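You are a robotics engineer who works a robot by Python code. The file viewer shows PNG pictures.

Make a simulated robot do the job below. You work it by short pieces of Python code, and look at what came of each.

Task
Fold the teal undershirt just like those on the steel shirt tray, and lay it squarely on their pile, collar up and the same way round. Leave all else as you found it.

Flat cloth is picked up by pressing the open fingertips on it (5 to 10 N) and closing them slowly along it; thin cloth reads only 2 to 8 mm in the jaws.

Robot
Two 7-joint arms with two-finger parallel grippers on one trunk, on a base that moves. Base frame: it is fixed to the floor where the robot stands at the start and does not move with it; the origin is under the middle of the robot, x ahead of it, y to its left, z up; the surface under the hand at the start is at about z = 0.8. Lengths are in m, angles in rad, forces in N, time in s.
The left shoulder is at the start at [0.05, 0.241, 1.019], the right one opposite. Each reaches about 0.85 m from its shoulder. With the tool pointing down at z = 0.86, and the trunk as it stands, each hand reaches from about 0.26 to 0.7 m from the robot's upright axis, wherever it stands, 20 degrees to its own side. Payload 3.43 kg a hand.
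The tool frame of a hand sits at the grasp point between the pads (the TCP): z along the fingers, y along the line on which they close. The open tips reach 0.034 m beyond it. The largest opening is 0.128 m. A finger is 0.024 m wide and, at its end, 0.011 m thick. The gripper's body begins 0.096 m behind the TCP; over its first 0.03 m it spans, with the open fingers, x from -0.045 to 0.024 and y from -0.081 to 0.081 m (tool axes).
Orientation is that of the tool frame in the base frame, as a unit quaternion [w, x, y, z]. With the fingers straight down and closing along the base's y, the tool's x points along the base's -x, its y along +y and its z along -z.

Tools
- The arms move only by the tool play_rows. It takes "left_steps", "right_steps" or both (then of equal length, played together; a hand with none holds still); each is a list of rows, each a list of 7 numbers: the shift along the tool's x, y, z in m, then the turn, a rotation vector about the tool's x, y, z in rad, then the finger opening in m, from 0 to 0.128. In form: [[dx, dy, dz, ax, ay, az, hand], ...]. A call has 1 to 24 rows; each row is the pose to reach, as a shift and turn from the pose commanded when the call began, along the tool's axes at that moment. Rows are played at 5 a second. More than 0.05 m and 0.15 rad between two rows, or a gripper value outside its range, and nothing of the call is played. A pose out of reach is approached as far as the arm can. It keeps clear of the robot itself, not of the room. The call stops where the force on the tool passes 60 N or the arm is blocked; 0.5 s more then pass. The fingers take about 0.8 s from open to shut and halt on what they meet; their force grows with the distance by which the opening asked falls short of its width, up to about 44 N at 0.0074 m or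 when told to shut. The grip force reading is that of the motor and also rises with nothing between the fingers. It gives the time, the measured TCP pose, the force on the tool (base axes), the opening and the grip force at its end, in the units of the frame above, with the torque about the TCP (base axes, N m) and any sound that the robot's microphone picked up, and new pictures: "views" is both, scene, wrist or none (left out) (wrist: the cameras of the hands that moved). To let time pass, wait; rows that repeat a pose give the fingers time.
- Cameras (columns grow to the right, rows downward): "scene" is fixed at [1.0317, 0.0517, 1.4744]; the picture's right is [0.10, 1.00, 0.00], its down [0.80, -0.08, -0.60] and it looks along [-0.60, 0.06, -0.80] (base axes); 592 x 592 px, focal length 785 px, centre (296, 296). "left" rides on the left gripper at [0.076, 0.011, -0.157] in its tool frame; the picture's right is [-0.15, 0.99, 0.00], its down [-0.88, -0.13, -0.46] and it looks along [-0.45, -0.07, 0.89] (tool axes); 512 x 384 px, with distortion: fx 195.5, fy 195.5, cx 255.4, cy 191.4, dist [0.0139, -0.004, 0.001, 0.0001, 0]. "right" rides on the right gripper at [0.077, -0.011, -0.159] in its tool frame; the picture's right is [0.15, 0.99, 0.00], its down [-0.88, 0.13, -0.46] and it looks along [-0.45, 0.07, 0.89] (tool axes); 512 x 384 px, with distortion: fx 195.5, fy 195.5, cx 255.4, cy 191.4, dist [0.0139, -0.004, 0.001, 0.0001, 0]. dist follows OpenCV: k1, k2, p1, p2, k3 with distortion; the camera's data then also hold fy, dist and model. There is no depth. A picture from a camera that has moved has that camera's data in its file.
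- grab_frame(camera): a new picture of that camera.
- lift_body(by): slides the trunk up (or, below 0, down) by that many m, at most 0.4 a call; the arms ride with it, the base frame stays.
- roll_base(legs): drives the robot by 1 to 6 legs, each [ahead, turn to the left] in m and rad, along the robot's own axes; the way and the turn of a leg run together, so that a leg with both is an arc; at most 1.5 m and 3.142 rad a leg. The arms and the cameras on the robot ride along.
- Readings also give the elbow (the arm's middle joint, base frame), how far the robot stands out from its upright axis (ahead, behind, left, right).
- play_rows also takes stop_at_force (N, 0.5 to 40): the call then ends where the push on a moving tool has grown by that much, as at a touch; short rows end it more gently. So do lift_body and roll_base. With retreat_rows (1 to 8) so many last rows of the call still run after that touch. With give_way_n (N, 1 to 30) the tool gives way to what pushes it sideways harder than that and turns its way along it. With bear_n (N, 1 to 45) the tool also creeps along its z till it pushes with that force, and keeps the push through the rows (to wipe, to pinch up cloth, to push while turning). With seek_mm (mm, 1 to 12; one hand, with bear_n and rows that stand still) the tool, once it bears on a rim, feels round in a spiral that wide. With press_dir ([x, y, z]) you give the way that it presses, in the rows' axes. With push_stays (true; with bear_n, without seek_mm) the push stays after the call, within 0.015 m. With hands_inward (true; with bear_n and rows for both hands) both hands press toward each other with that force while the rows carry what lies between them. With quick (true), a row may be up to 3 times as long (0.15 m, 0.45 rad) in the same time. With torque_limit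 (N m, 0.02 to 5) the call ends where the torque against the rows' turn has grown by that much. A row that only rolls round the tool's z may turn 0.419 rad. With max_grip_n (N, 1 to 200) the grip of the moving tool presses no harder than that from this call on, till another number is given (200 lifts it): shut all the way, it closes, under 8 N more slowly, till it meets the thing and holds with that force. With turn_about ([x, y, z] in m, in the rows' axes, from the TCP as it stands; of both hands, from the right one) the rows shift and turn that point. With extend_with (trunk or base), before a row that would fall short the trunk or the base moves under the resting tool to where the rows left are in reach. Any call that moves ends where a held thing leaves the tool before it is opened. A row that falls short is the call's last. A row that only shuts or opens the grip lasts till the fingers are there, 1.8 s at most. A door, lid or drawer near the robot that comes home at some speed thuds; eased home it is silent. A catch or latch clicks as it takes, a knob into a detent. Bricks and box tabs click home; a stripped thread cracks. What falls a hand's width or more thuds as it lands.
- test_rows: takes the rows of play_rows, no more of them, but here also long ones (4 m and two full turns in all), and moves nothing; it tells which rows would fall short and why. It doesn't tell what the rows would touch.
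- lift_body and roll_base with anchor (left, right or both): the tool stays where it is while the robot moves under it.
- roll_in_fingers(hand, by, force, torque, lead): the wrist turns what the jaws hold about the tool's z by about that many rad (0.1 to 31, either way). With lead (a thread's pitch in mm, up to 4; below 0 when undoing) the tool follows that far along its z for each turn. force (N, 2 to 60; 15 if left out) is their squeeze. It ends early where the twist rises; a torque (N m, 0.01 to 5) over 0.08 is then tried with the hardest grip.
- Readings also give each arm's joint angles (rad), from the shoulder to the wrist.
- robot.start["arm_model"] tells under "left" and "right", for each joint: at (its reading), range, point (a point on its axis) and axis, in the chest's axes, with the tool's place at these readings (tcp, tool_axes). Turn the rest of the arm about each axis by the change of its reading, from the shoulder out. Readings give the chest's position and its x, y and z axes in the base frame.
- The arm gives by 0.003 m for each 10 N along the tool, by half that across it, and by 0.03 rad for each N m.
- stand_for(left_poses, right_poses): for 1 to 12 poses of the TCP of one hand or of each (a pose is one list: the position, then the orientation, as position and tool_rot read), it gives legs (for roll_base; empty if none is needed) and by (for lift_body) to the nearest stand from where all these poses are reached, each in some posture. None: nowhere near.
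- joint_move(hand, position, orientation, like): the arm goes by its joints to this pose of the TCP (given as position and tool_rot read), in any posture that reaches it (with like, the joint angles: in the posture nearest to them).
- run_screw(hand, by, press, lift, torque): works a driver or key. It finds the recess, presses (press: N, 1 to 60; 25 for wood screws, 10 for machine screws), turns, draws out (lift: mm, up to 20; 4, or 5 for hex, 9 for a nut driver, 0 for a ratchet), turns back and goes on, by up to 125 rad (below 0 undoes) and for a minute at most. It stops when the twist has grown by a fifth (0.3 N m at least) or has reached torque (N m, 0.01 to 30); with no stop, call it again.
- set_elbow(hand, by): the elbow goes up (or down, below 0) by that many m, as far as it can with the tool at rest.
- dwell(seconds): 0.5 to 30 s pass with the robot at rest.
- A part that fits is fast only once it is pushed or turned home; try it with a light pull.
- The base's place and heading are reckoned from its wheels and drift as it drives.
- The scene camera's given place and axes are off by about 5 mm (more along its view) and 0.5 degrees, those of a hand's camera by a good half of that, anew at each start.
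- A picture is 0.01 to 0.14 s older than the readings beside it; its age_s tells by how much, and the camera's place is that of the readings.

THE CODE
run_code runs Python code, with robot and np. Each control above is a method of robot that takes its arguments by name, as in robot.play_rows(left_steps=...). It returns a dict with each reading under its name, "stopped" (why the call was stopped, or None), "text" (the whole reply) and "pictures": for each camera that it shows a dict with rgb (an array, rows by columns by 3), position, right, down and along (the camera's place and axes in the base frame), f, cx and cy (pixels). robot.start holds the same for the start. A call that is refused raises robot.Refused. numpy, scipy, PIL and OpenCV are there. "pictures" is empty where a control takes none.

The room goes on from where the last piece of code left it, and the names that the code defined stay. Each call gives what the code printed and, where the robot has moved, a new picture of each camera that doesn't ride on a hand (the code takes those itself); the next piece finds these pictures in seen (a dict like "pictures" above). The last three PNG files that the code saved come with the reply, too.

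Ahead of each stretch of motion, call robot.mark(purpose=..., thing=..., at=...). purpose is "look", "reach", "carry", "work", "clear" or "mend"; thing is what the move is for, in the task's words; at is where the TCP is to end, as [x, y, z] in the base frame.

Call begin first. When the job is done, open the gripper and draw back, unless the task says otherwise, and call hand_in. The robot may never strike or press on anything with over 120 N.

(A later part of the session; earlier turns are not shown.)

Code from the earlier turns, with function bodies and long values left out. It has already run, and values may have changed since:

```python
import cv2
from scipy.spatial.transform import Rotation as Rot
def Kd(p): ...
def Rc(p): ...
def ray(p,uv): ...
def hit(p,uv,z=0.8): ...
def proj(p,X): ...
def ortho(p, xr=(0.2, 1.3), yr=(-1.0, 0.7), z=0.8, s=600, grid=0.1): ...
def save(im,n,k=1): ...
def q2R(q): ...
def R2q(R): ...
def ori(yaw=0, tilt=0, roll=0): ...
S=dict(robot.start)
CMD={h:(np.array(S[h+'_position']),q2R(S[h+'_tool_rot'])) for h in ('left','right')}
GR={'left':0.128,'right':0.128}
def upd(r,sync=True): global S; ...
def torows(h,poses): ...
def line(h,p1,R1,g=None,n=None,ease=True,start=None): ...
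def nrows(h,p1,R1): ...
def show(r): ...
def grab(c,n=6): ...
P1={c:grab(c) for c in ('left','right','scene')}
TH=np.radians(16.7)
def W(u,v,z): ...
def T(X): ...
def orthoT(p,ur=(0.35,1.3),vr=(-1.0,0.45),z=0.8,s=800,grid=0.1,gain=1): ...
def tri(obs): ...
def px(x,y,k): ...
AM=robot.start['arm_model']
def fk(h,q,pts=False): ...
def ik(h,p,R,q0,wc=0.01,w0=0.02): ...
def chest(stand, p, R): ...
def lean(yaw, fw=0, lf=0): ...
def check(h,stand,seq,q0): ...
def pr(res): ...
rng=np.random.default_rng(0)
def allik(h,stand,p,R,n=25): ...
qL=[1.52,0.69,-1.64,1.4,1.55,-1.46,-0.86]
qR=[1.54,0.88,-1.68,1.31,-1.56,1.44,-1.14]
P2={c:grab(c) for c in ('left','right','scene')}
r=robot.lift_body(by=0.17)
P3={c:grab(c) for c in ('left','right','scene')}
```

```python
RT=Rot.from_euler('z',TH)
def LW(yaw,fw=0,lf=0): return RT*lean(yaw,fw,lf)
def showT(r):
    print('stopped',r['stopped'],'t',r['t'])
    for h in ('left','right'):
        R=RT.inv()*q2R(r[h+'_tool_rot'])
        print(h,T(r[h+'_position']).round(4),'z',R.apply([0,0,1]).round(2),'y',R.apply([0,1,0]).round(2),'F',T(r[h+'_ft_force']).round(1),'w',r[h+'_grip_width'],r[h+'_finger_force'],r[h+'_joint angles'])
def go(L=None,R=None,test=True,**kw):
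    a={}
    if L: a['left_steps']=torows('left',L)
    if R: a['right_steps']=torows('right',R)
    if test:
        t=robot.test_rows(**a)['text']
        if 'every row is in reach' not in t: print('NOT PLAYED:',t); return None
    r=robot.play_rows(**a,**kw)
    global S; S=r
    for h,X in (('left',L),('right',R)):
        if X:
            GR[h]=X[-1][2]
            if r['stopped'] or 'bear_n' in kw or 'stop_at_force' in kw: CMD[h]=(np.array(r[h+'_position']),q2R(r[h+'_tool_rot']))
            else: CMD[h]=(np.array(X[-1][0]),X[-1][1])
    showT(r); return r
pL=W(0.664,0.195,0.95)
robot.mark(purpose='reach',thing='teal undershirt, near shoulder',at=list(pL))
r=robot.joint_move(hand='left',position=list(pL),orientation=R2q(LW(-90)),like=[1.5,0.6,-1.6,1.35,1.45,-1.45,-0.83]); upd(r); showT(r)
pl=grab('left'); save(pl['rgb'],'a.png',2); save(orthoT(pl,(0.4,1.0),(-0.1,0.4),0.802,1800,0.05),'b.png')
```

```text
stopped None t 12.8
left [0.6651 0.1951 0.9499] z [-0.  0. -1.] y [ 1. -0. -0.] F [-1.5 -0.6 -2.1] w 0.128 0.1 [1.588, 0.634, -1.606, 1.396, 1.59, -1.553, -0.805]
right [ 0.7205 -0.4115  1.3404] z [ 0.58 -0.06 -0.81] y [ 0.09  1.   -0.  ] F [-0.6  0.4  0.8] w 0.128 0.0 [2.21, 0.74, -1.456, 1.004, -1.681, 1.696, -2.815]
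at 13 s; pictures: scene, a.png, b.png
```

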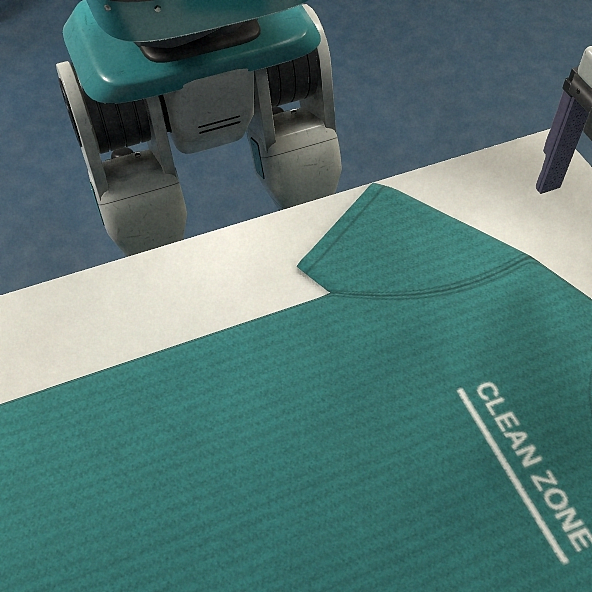

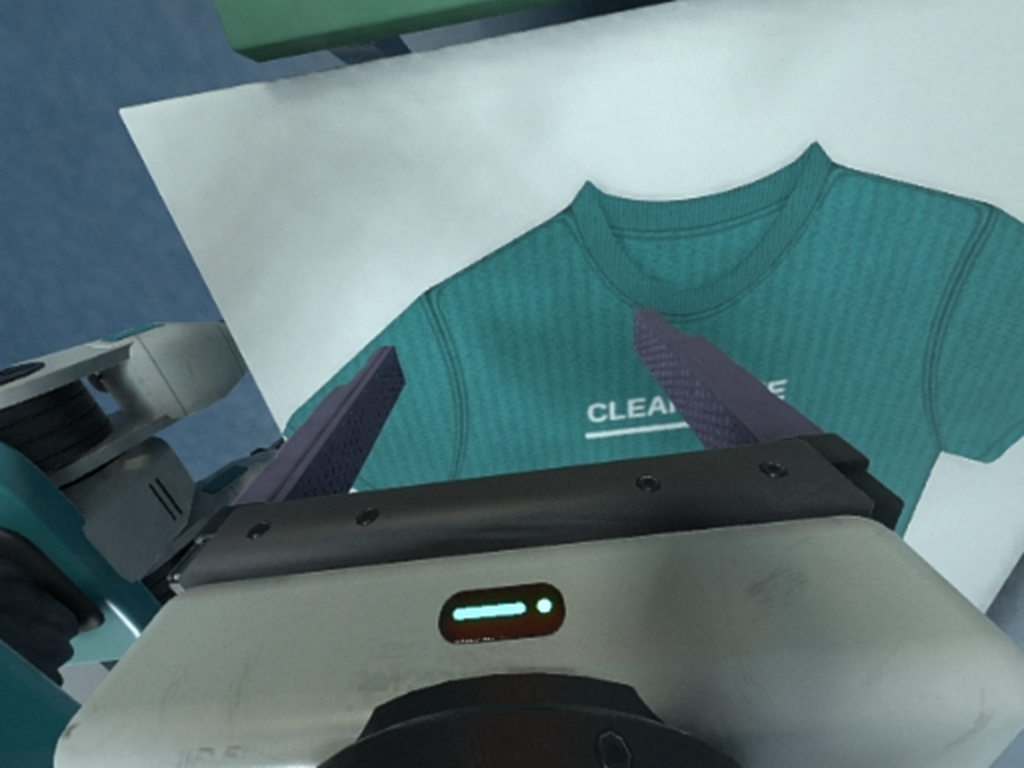

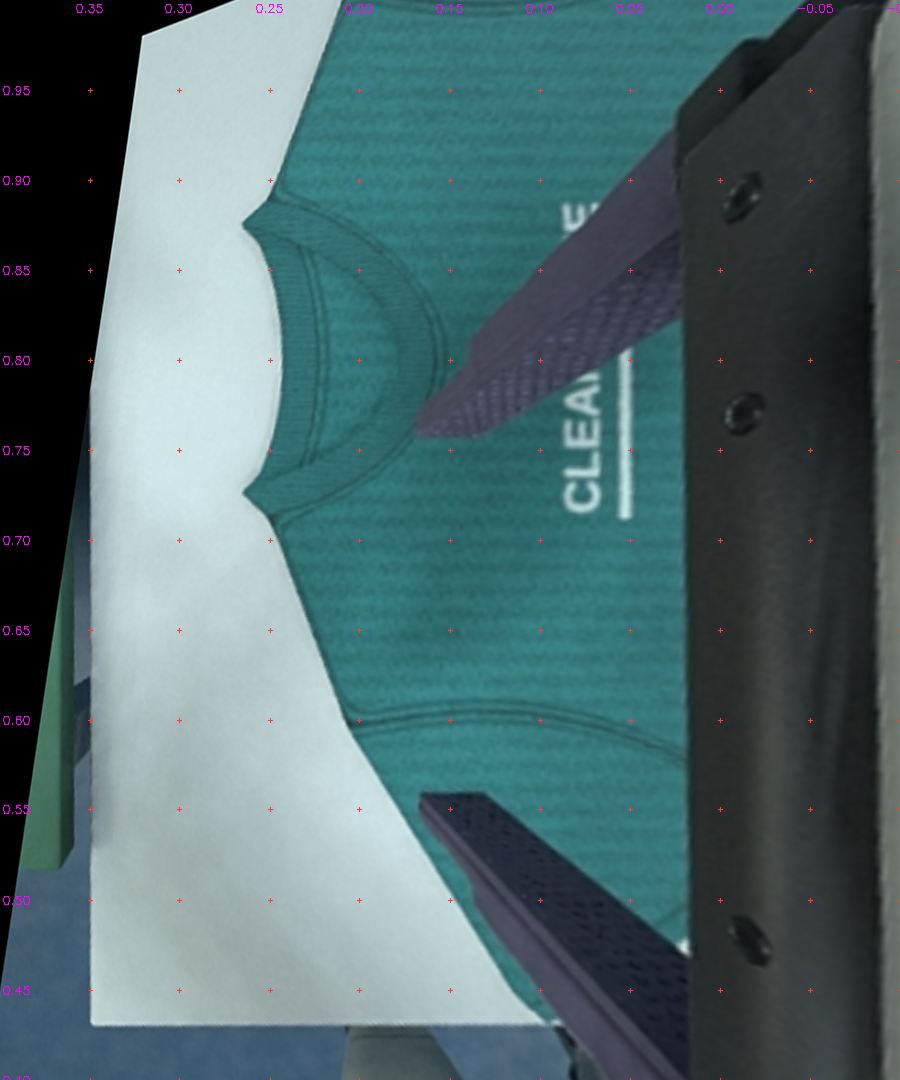

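```python
pR=W(0.661,-0.413,0.95)
robot.mark(purpose='reach',thing='teal undershirt, near hem',at=list(pR))
r=go(R=line('right',pR,LW(-90),0.07))
prr=grab('right'); save(np.clip(prr['rgb']*1.3,0,255).astype(np.uint8),'a.png',2.5); save(orthoT(prr,(0.4,1.1),(-0.7,-0.25),0.802,1600,0.05,1.2),'b.png')
```

```text
stopped None t 16.2
left [0.665  0.1949 0.9499] z [-0.  0. -1.] y [ 1. -0. -0.] F [-0.1 -1.6 -2.5] w 0.128 0.1 [1.588, 0.634, -1.604, 1.398, 1.59, -1.553, -0.805]
right [ 0.6608 -0.4132  0.9502] z [ 0. -0. -1.] y [1. 0. 0.] F [-0.5  2.6  2.2] w 0.0701 0.0 [1.59, 0.929, -1.609, 1.283, -1.553, 1.552, -1.223]
at 16 s; pictures: scene, a.png, b.png
```

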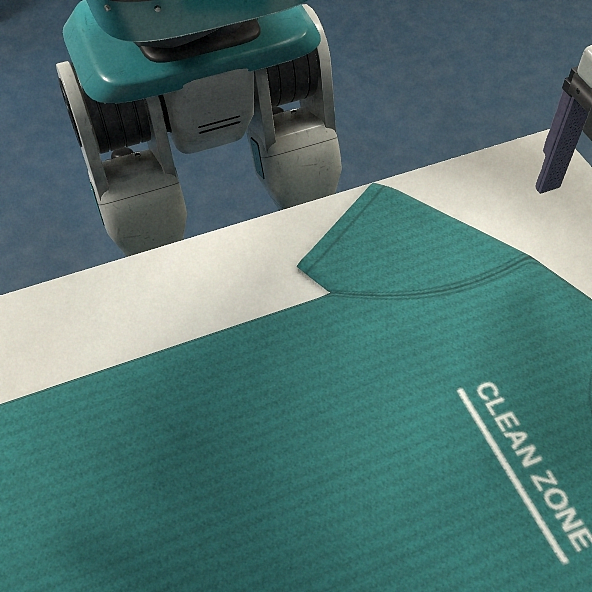

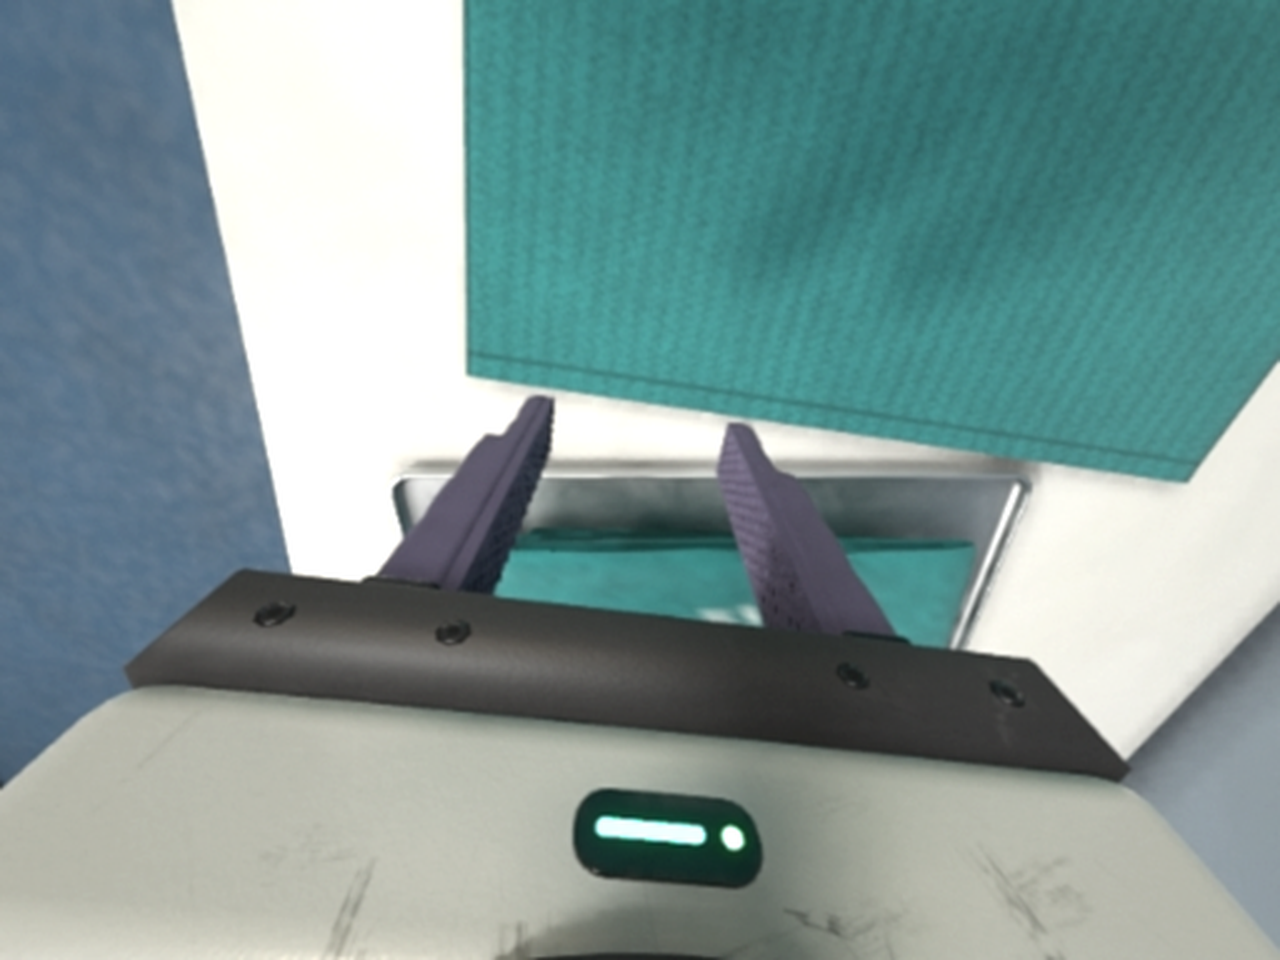

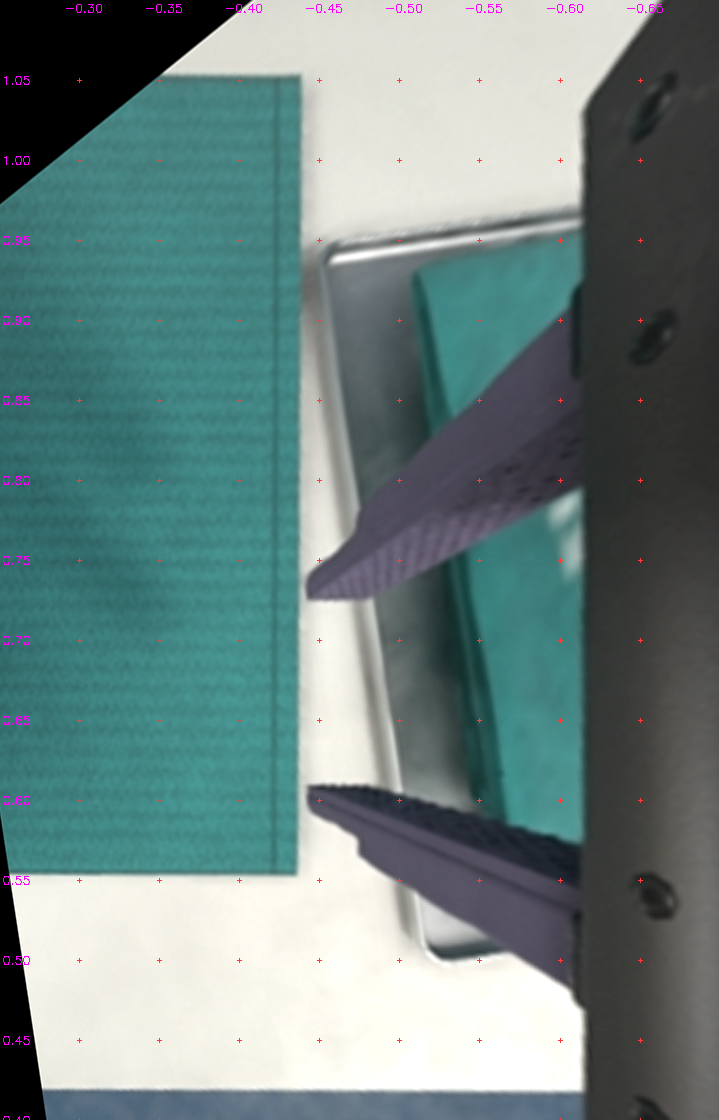

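```python
pL=W(0.661,0.196,0.850); pR=W(0.662,-0.413,0.850)
robot.mark(purpose='reach',thing='teal undershirt, near fold line',at=list(W(0.661,0.196,0.838)))
r=go(L=line('left',pL,LW(-90),0.07,n=6),R=line('right',pR,LW(-90),0.07,n=6))
def hold(h,gs): return [(CMD[h][0],CMD[h][1],g) for g in gs]
gs=[0.07]*8+list(np.linspace(0.07,0,13)[1:])+[0]
robot.mark(purpose='work',thing='teal undershirt, pinch on the near fold line',at=list(W(0.661,0.196,0.838)))
r=go(L=hold('left',gs),R=hold('right',gs),test=False,bear_n=7)
print(r['text'])
def pics(k=2,gain=1.2):
    D={c:grab(c,4) for c in ('left','right')}
    for c in D: save(np.clip(D[c]['rgb'][:280]*gain,0,255).astype(np.uint8),f'{c}.png',k)
    D['scene']=grab('scene',2)
    return D
D=pics()
```

```text
stopped None t 17.9
left [0.6605 0.1951 0.8501] z [ 0. -0. -1.] y [ 1. -0.  0.] F [-0.6  0.3 -2.6] w 0.0706 0.0 [1.408, 0.623, -1.644, 1.372, 1.471, -1.377, -0.803]
right [ 0.6622 -0.413   0.8495] z [ 0.  0. -1.] y [1. 0. 0.] F [0.1 3.3 1.1] w 0.0701 0.0 [1.424, 0.883, -1.676, 1.21, -1.581, 1.335, -1.244]
stopped None t 27.4
left [0.6616 0.1949 0.8364] z [ 0.01 -0.01 -1.  ] y [ 1.   -0.    0.01] F [ 0.8 -0.5  6.9] w 0.007 8.6 [1.375, 0.618, -1.639, 1.356, 1.449, -1.347, -0.808]
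right [ 0.6628 -0.4123  0.8365] z [-0. -0. -1.] y [ 1.    0.01 -0.  ] F [-1.4  4.8  7.3] w 0.0064 9.1 [1.396, 0.866, -1.674, 1.183, -1.587, 1.311, -1.257]
t: 27.4
left_position: [0.5777, 0.3768, 0.8364]
left_tool_rot: [0.008, 0.597, 0.802, 0.003]
left_ft_force: [0.9, -0.2, 6.9]
left_mean force: [0.25, -0.43, 6.24]
left_moment: [-0.37, 0.37, 0.15]
left_grip_width: 0.007
left_finger_force: 8.6
left_joint angles: [1.375, 0.618, -1.639, 1.356, 1.449, -1.347, -0.808]
left_elbow: [0.305, 0.493, 1.136]
right_position: [0.7533, -0.2045, 0.8365]
right_tool_rot: [0.001, 0.595, 0.804, -0.001]
right_ft_force: [-2.7, 4.2, 7.3]
right_mean force: [-1.32, 3.48, 5.77]
right_moment: [-1.33, -0.46, -0.33]
right_grip_width: 0.0064
right_finger_force: 9.1
right_joint angles: [1.396, 0.866, -1.674, 1.183, -1.587, 1.311, -1.257]
right_elbow: [0.505, -0.354, 1.149]
left joints allow a turn about the tool's z of: [2.094, -3.84]
right joints allow a turn about the tool's z of: [4.189, -1.745]
trunk travel left (down, up): [-0.36, 0.041]
robot x, y, heading: [0.121, 0.016, 0.28]
stands out: [0.61, 0.28, 0.47, 0.53]
chest position: [0.1214, 0.0176, 1.1888]
chest axes: [[0.9593, 0.2823, 0.0014], [-0.2823, 0.9593, -0.0001], [-0.0014, -0.0003, 1.0]]
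at 27 s; pictures: scene, left.png, right.png
```

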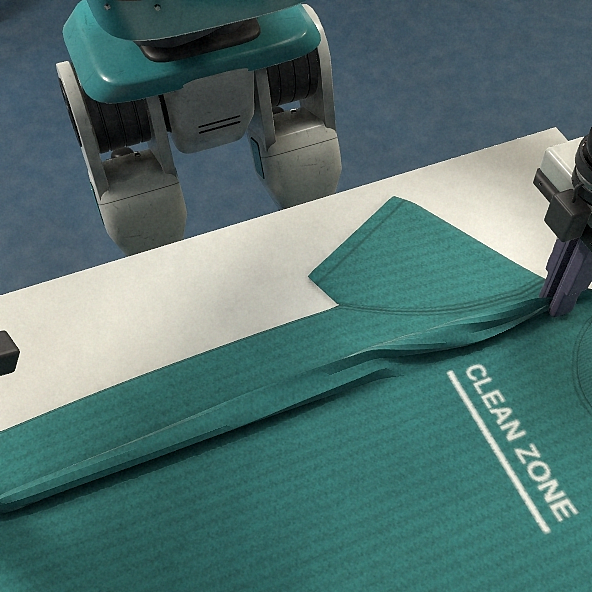

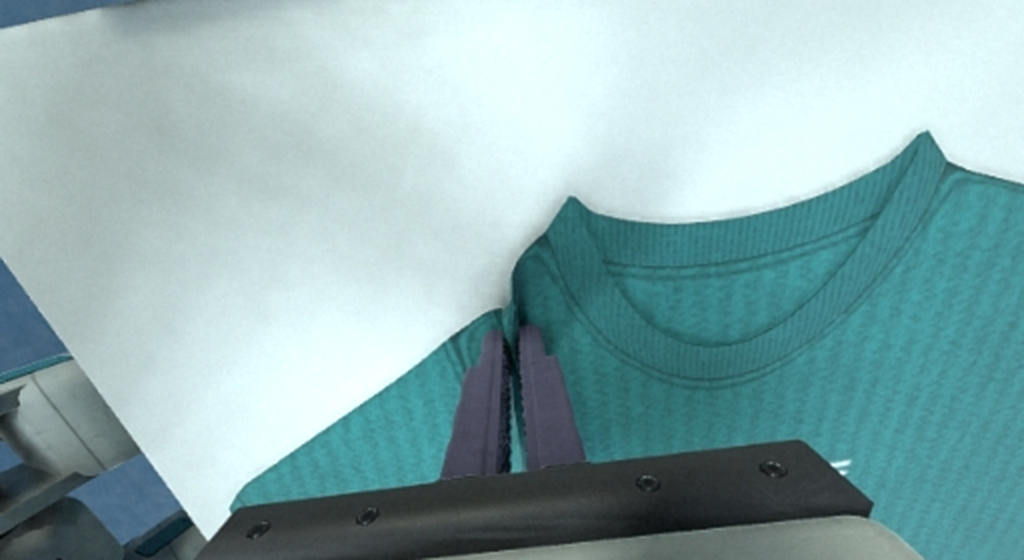

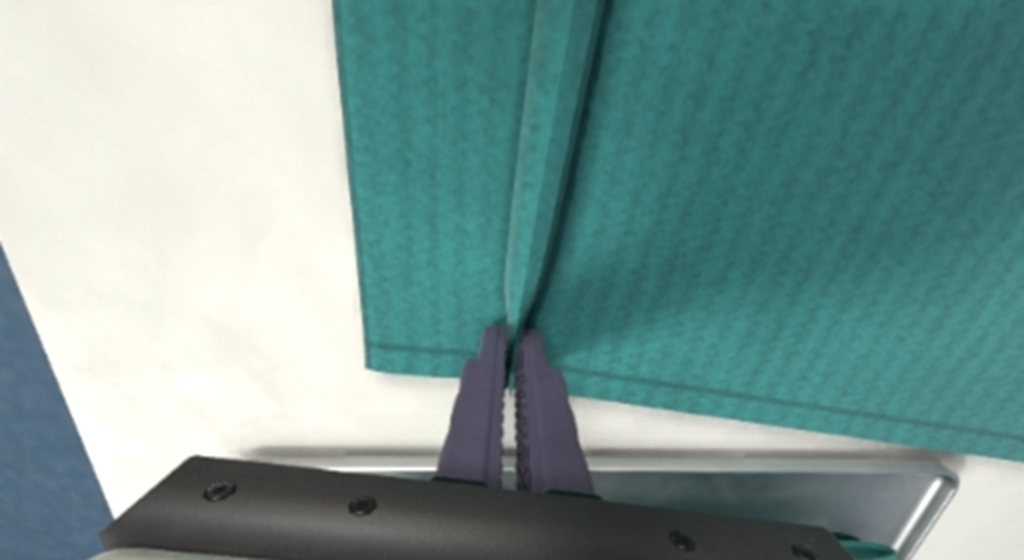

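```python
a=cv2.resize(np.clip(D['left']['rgb'][90:230,190:330]*1.8,0,255).astype(np.uint8),None,fx=5,fy=5,interpolation=cv2.INTER_CUBIC)
b=cv2.resize(np.clip(D['right']['rgb'][90:230,190:330]*1.6,0,255).astype(np.uint8),None,fx=5,fy=5,interpolation=cv2.INTER_CUBIC)
save(np.hstack([a,b]),'a.png')
save(np.clip(D['scene']['rgb'][230:450,250:592]*1.6,0,255).astype(np.uint8),'b.png',4)
save(orthoT(D['scene'],(0.38,0.95),(-0.4,0.4),0.805,1500,0.05),'c.png')
r=robot.grab_frame(camera='left'); print({k:v for k,v in r.items() if k!='pictures'})
```

```text
{'stopped': None, 'text': 'taken', 'taken': ''}
at 27 s; pictures: a.png, b.png, c.png
```

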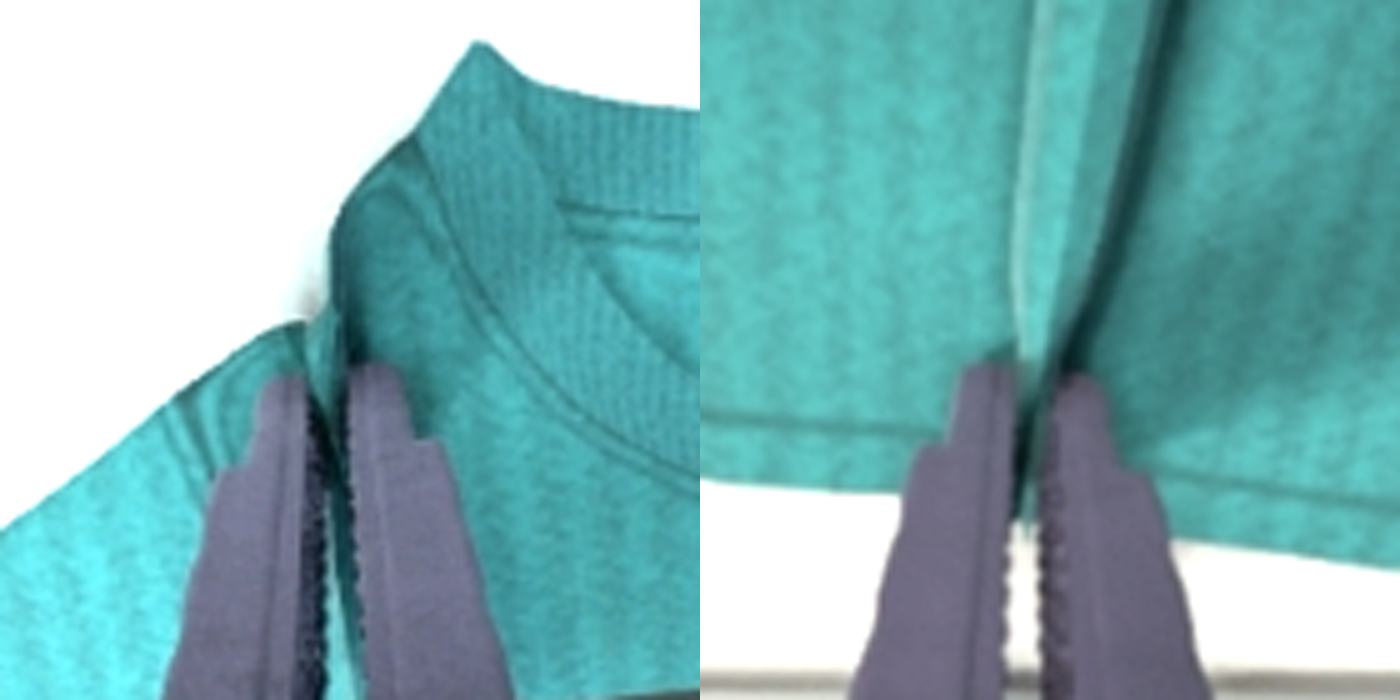

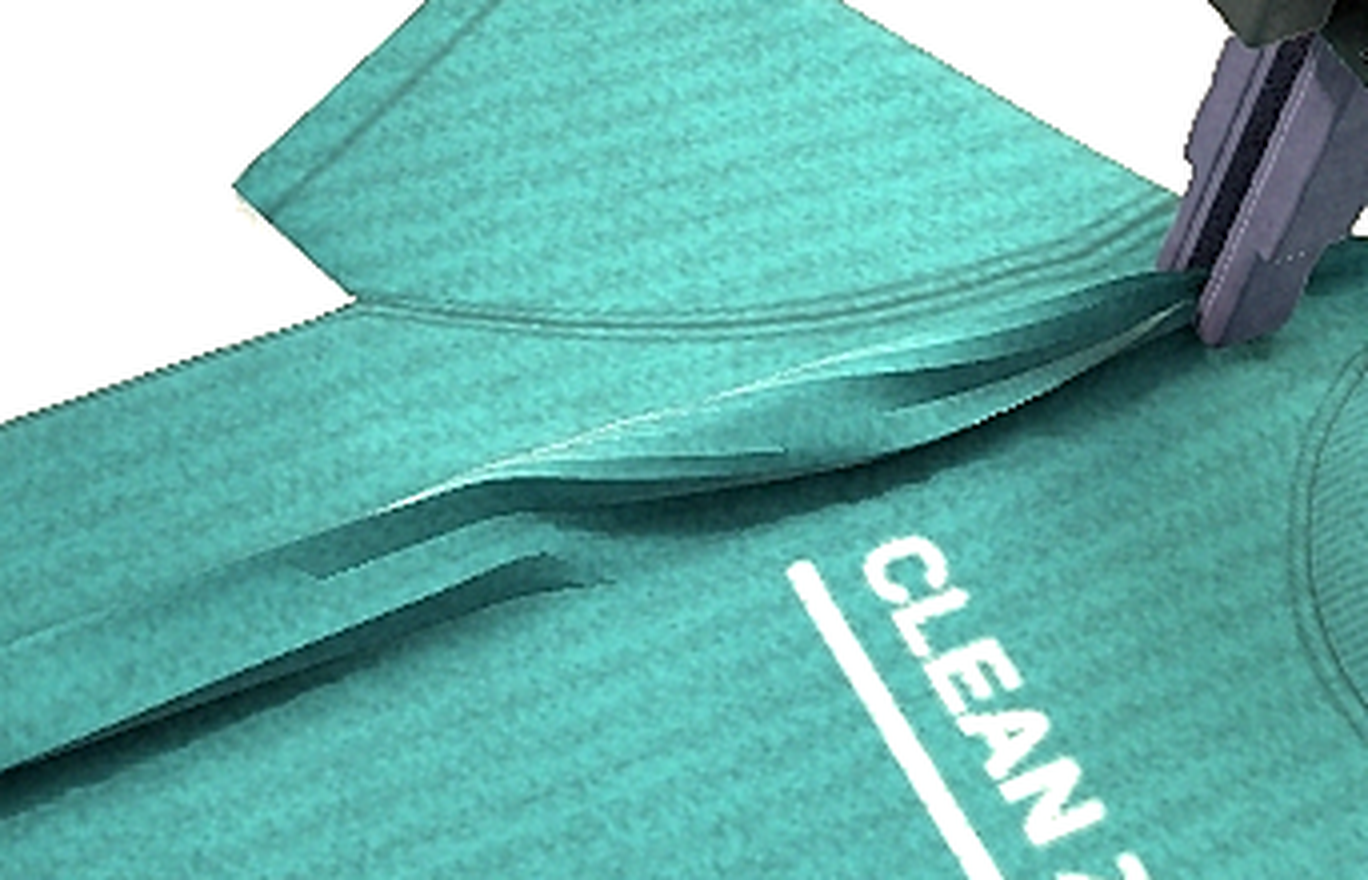

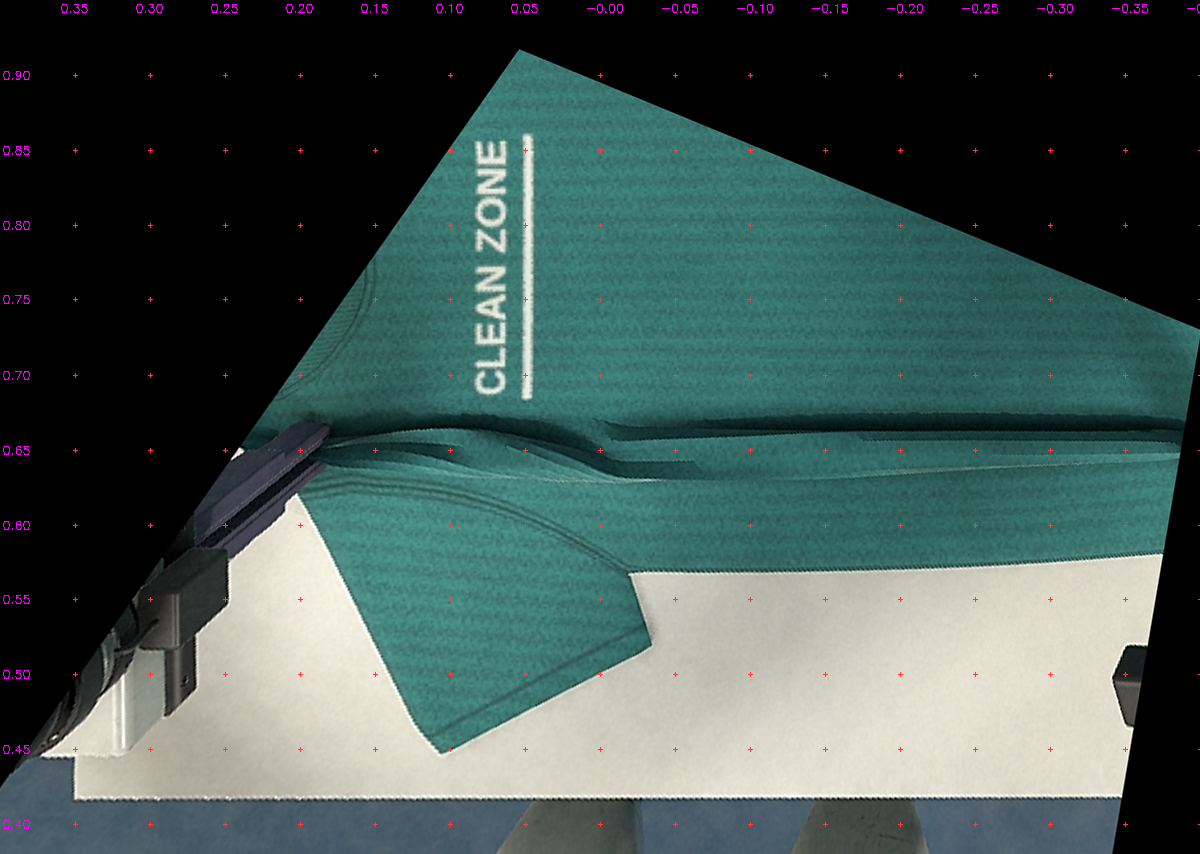

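```python
from scipy.interpolate import PchipInterpolator
def tip(u,v,z,R): return W(u,v,z)-R.apply([0,0,0.034])
def spl(keys,n,ease=0.5):
    k=np.array(keys,float); d=np.r_[0,np.cumsum(np.linalg.norm(np.diff(k[:,:3],axis=0),axis=1)+1e-6)]; d/=d[-1]
    t=np.arange(1,n+1)/n; t=(1-ease)*t+ease*(0.5-0.5*np.cos(np.pi*t))
    return PchipInterpolator(d,k)(t)
def sidepath(keys,n,vL,vR,g=0,ease=0.5,duR=0):
    # keys: (u, dv, ztip, lean, spread)
    L=[];R=[]
    for u,dv,z,f,s in spl(keys,n,ease):
        Q=LW(-90,f); L.append((tip(u,vL+dv+s,z,Q),Q,g)); R.append((tip(u+duR,vR+dv-s,z,Q),Q,g))
    return L,R
L,R=sidepath([(0.662,0,0.803,0,0),(0.667,0,0.84,0,0.001),(0.72,0,0.95,12,0.003),(0.80,0,1.055,25,0.003)],18,0.195,-0.413)
robot.mark(purpose='work',thing='teal undershirt, fold the near side under',at=list(L[-1][0]))
r=go(L,R)
D=pics()
```

```text
stopped None t 32.3
left [0.7871 0.1973 1.0792] z [ 0.41  0.01 -0.91] y [ 0.91 -0.    0.41] F [-0.8 -2.  -4.4] w 0.0066 6.5 [1.733, 0.536, -1.497, 1.19, 1.374, -1.438, -0.909]
right [ 0.784  -0.4182  1.0822] z [ 0.42  0.   -0.91] y [ 0.91 -0.    0.42] F [-2.   4.8  0.3] w 0.0061 7.1 [1.749, 0.805, -1.513, 1.051, -1.658, 1.368, -1.323]
at 33 s; pictures: scene, left.png, right.png
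```

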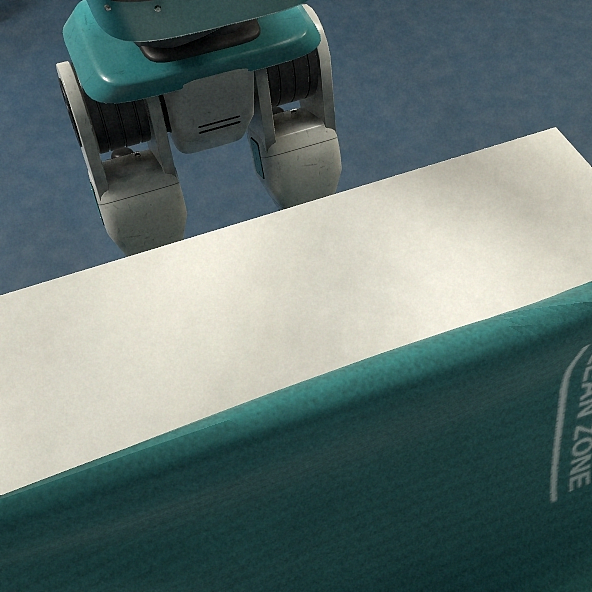

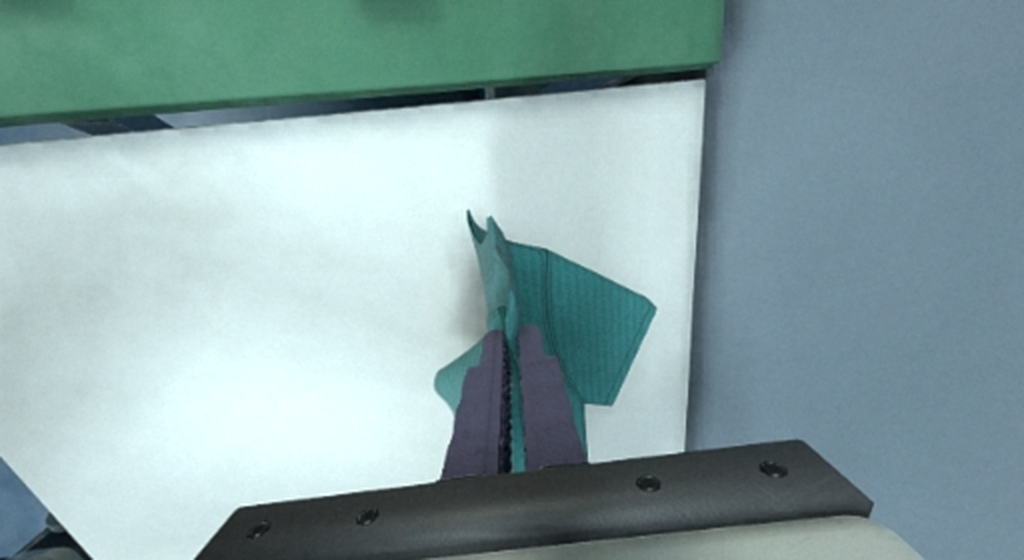

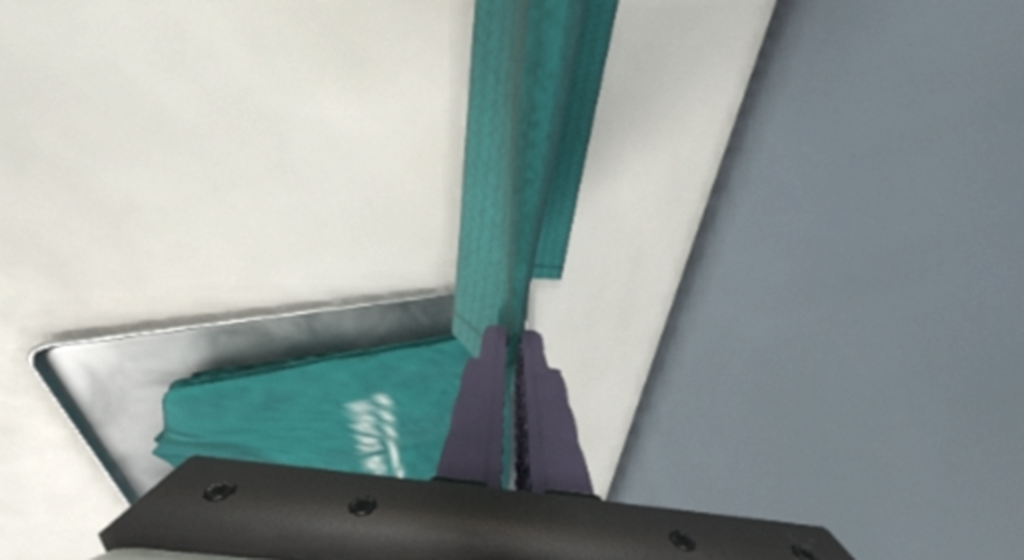

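```python
def atv(p,uv,v):
    d=T(ray(p,[uv])[0]); o=T(p['position']); return (o+d*(v-o[1])/d[1]).round(3)
print('sleeve tip', [atv(D['left'],px(435,382,2),v) for v in (0.12,0.096,0.07)], T(hit(D['left'],[px(435,382,2)],0.803)))
print('collar tips', atv(D['left'],px(469,210,2),0.262), atv(D['left'],px(490,216,2),0.262))
print('far sleeve', T(hit(D['left'],[px(656,308,2),px(612,405,2),px(547,250,2)],0.805)).round(3))
print('flap corner', atv(D['right'],px(454,333,2),-0.437),'far hem corner',T(hit(D['right'],[px(560,278,2),px(617,0,2)],0.805)).round(3))
a=cv2.resize(np.clip(D['left']['rgb'][90:230,190:330]*1.6,0,255).astype(np.uint8),None,fx=5,fy=5,interpolation=cv2.INTER_CUBIC)
b=cv2.resize(np.clip(D['right']['rgb'][90:230,190:330]*1.6,0,255).astype(np.uint8),None,fx=5,fy=5,interpolation=cv2.INTER_CUBIC)
save(np.hstack([a,b]),'a.png')
D_near_up=D
```

```text
sleeve tip [array([0.78 , 0.12 , 0.885]), array([0.787, 0.096, 0.831]), array([0.796, 0.07 , 0.772])] [[0.79134186 0.08373604 0.803     ]]
collar tips [0.83  0.262 0.928] [0.799 0.262 1.049]
far sleeve [[ 1.117  0.091  0.805]
 [ 1.037 -0.038  0.805]
 [ 0.955  0.202  0.805]]
flap corner [ 0.79  -0.437  0.983] far hem corner [[ 0.984 -0.437  0.805]
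 [ 0.985 -0.176  0.805]]
at 33 s; pictures: a.png
```

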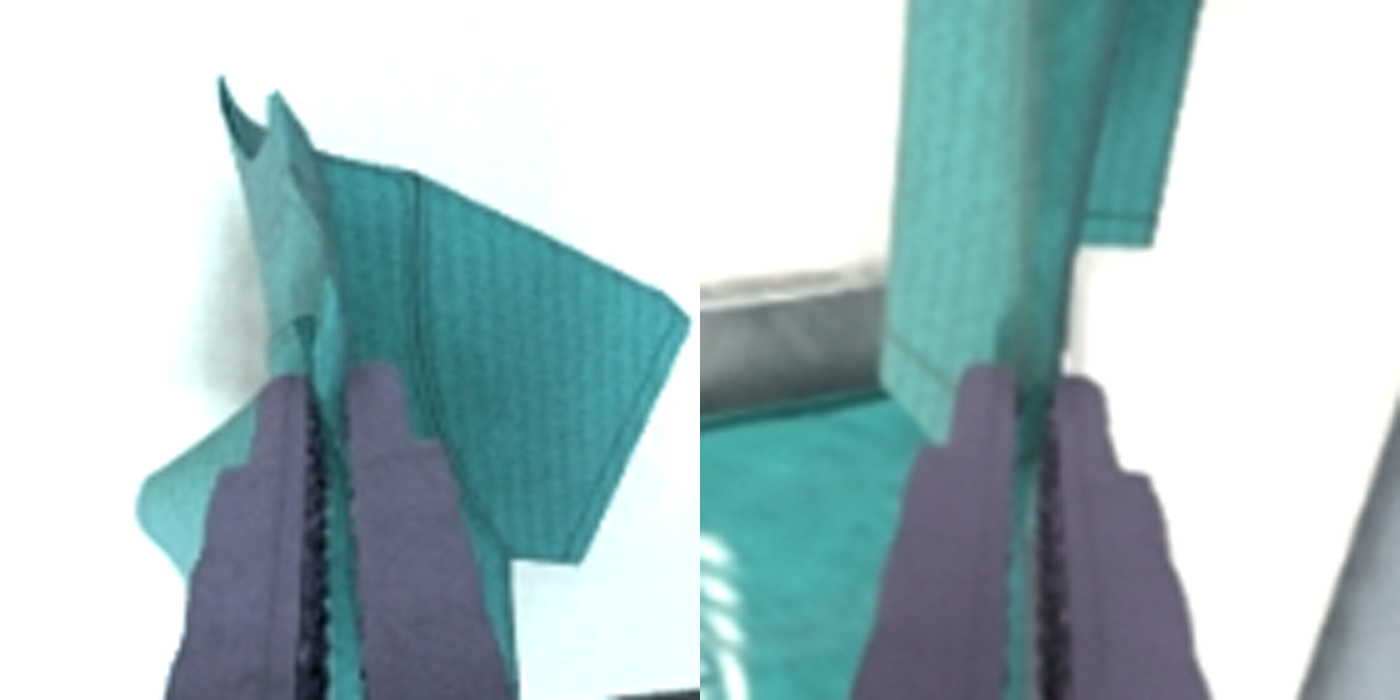

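```python
keys=[(0.80,0,1.055,25,.003),(0.768,0,1.015,26,.003),(0.70,0,0.96,28,.003),(0.625,0,0.902,30,.003),(0.57,0,0.86,32,.003),(0.528,0,0.829,33,.003),(0.495,0,0.816,33,.003)]
L,R=sidepath(keys,24,0.195,-0.413,ease=0.4)
print(robot.test_rows(left_steps=torows('left',L),right_steps=torows('right',R))['text'])
Q=LW(-90,33)
L2=L[3::4]+[(tip(0.46,0.198,0.85,Q),Q,0.03),(tip(0.47,0.198,0.92,LW(-90,15)),LW(-90,15),0.03)]
R2=R[3::4]+[(tip(0.46,-0.416,0.85,Q),Q,0.03),(tip(0.47,-0.416,0.92,LW(-90,15)),LW(-90,15),0.03)]
print(robot.test_rows(left_steps=torows('left',L2),right_steps=torows('right',R2))['text'])
```

```text
every row is in reach
left hand would fall short: row 7, 8 (row 7: joint 4 at its end (1 is at the shoulder); short by 0.045 m and 0.0 rad; another posture of the arm reaches the last pose; with extend_with the robot looks for a place from which the rows are in reach)
at 33 s; pictures: scene
```

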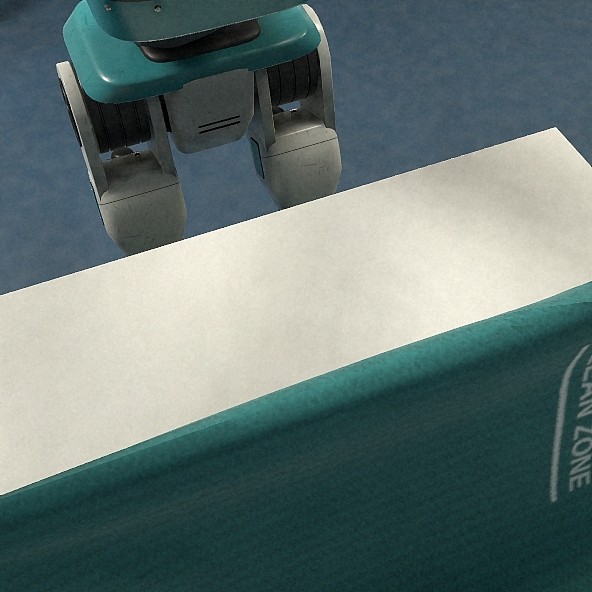

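```python
robot.mark(purpose='work',thing='teal undershirt, fold the near side under',at=list(L[-1][0]))
r=go(L,R)
D=pics()
save(orthoT(D['scene'],(0.38,0.95),(-0.4,0.4),0.805,1500,0.05),'c.png')
```

```text
stopped None t 38.2
left [0.4757 0.1978 0.8413] z [ 0.53  0.01 -0.85] y [ 0.85 -0.    0.53] F [-0.  -0.5 -3.5] w 0.0066 6.9 [1.178, 1.073, -1.895, 2.499, 0.332, -1.372, 0.094]
right [ 0.4752 -0.4165  0.841 ] z [ 0.55  0.   -0.84] y [ 0.84 -0.    0.55] F [-2.4  4.3  1.4] w 0.0061 7.3 [1.248, 1.737, -1.922, 2.327, -2.618, 0.684, -0.478]
at 38 s; pictures: scene, left.png, right.png, c.png
```

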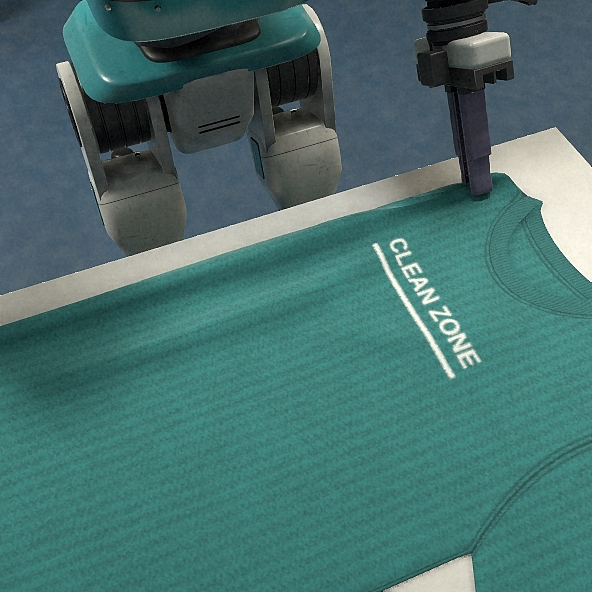

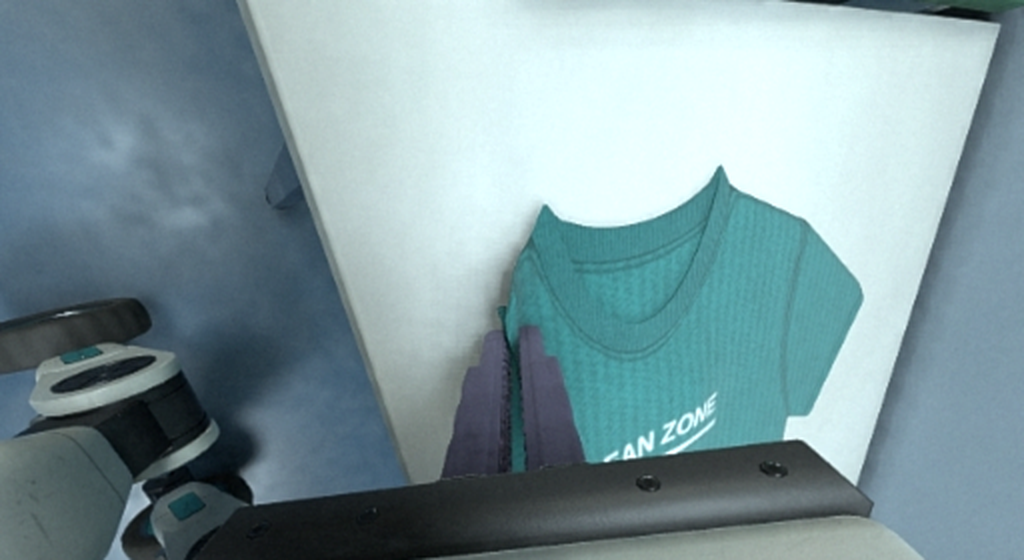

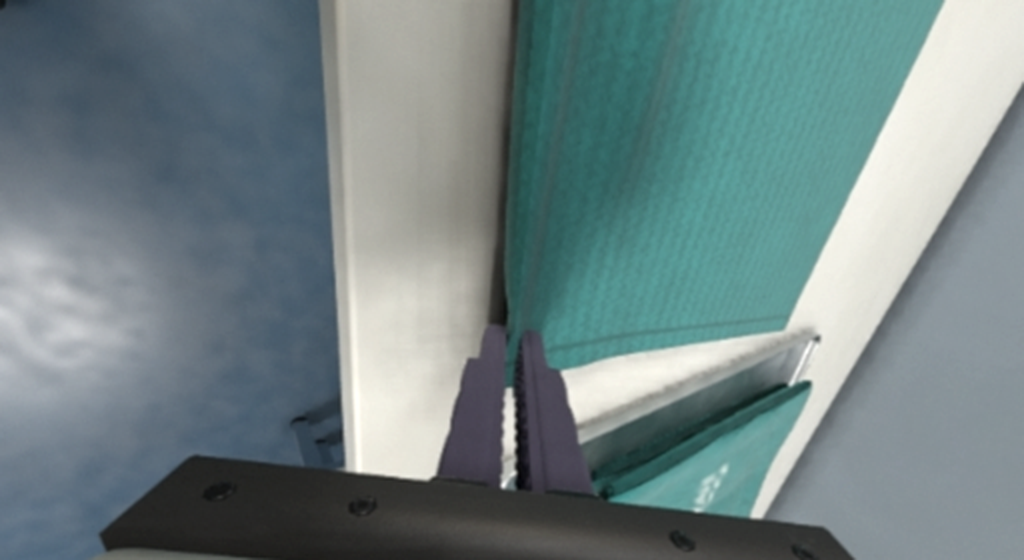

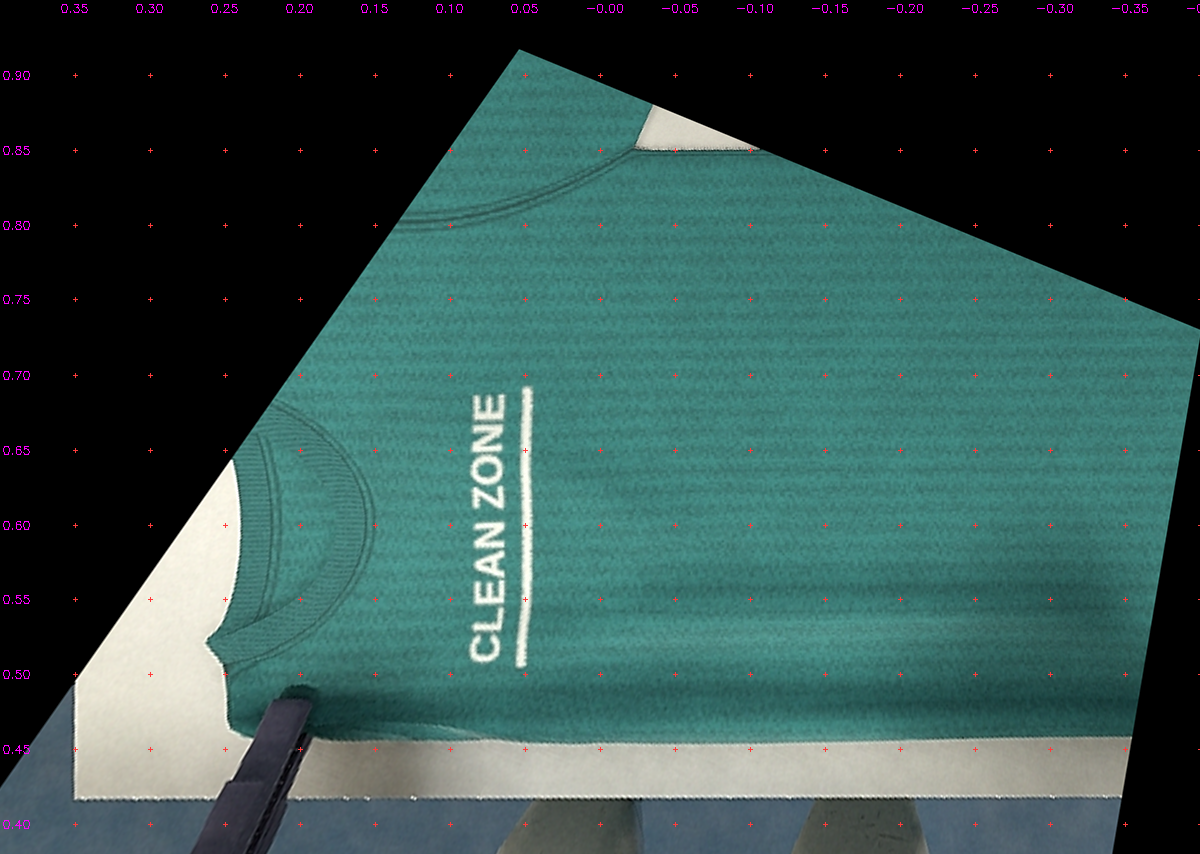

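```python
def rel(keys,vL,vR):
    L=[];R=[]
    for u,z,f,g in keys:
        Q=LW(-90,f); L.append((tip(u,vL,z,Q),Q,g)); R.append((tip(u,vR,z,Q),Q,g))
    return L,R
keys=[(0.495,0.817,32,0.016),(0.494,0.820,31,0.024),(0.492,0.822,30,0.026),(0.482,0.826,26,0.028),(0.470,0.832,21,0.028),(0.460,0.842,16,0.03),(0.458,0.862,11,0.035),(0.47,0.89,6,0.045),(0.50,0.915,2,0.06),(0.54,0.93,0,0.07),(0.58,0.935,0,0.07),(0.61,0.935,0,0.07),(0.625,0.935,0,0.07)]
L,R=rel(keys,0.198,-0.416)
robot.mark(purpose='clear',thing='teal undershirt, near fold',at=list(L[-1][0]))
r=go(L,R)
if r:
    D=pics()
    save(orthoT(D['scene'],(0.38,0.95),(-0.4,0.4),0.805,1500,0.05),'c.png')
```

```text
stopped None t 41.5
left [0.6253 0.1983 0.9645] z [-0.01  0.   -1.  ] y [ 1.    0.   -0.01] F [ 0.3 -1.2 -2.7] w 0.0694 0.1 [1.599, 0.728, -1.574, 1.59, 1.6, -1.6, -0.702]
right [ 0.6235 -0.4174  0.9659] z [-0.  0. -1.] y [ 1. -0. -0.] F [-0.5  2.4  0.9] w 0.0702 0.0 [1.531, 1.049, -1.47, 1.466, -1.595, 1.635, -1.154]
at 41 s; pictures: scene, left.png, right.png, c.png
```

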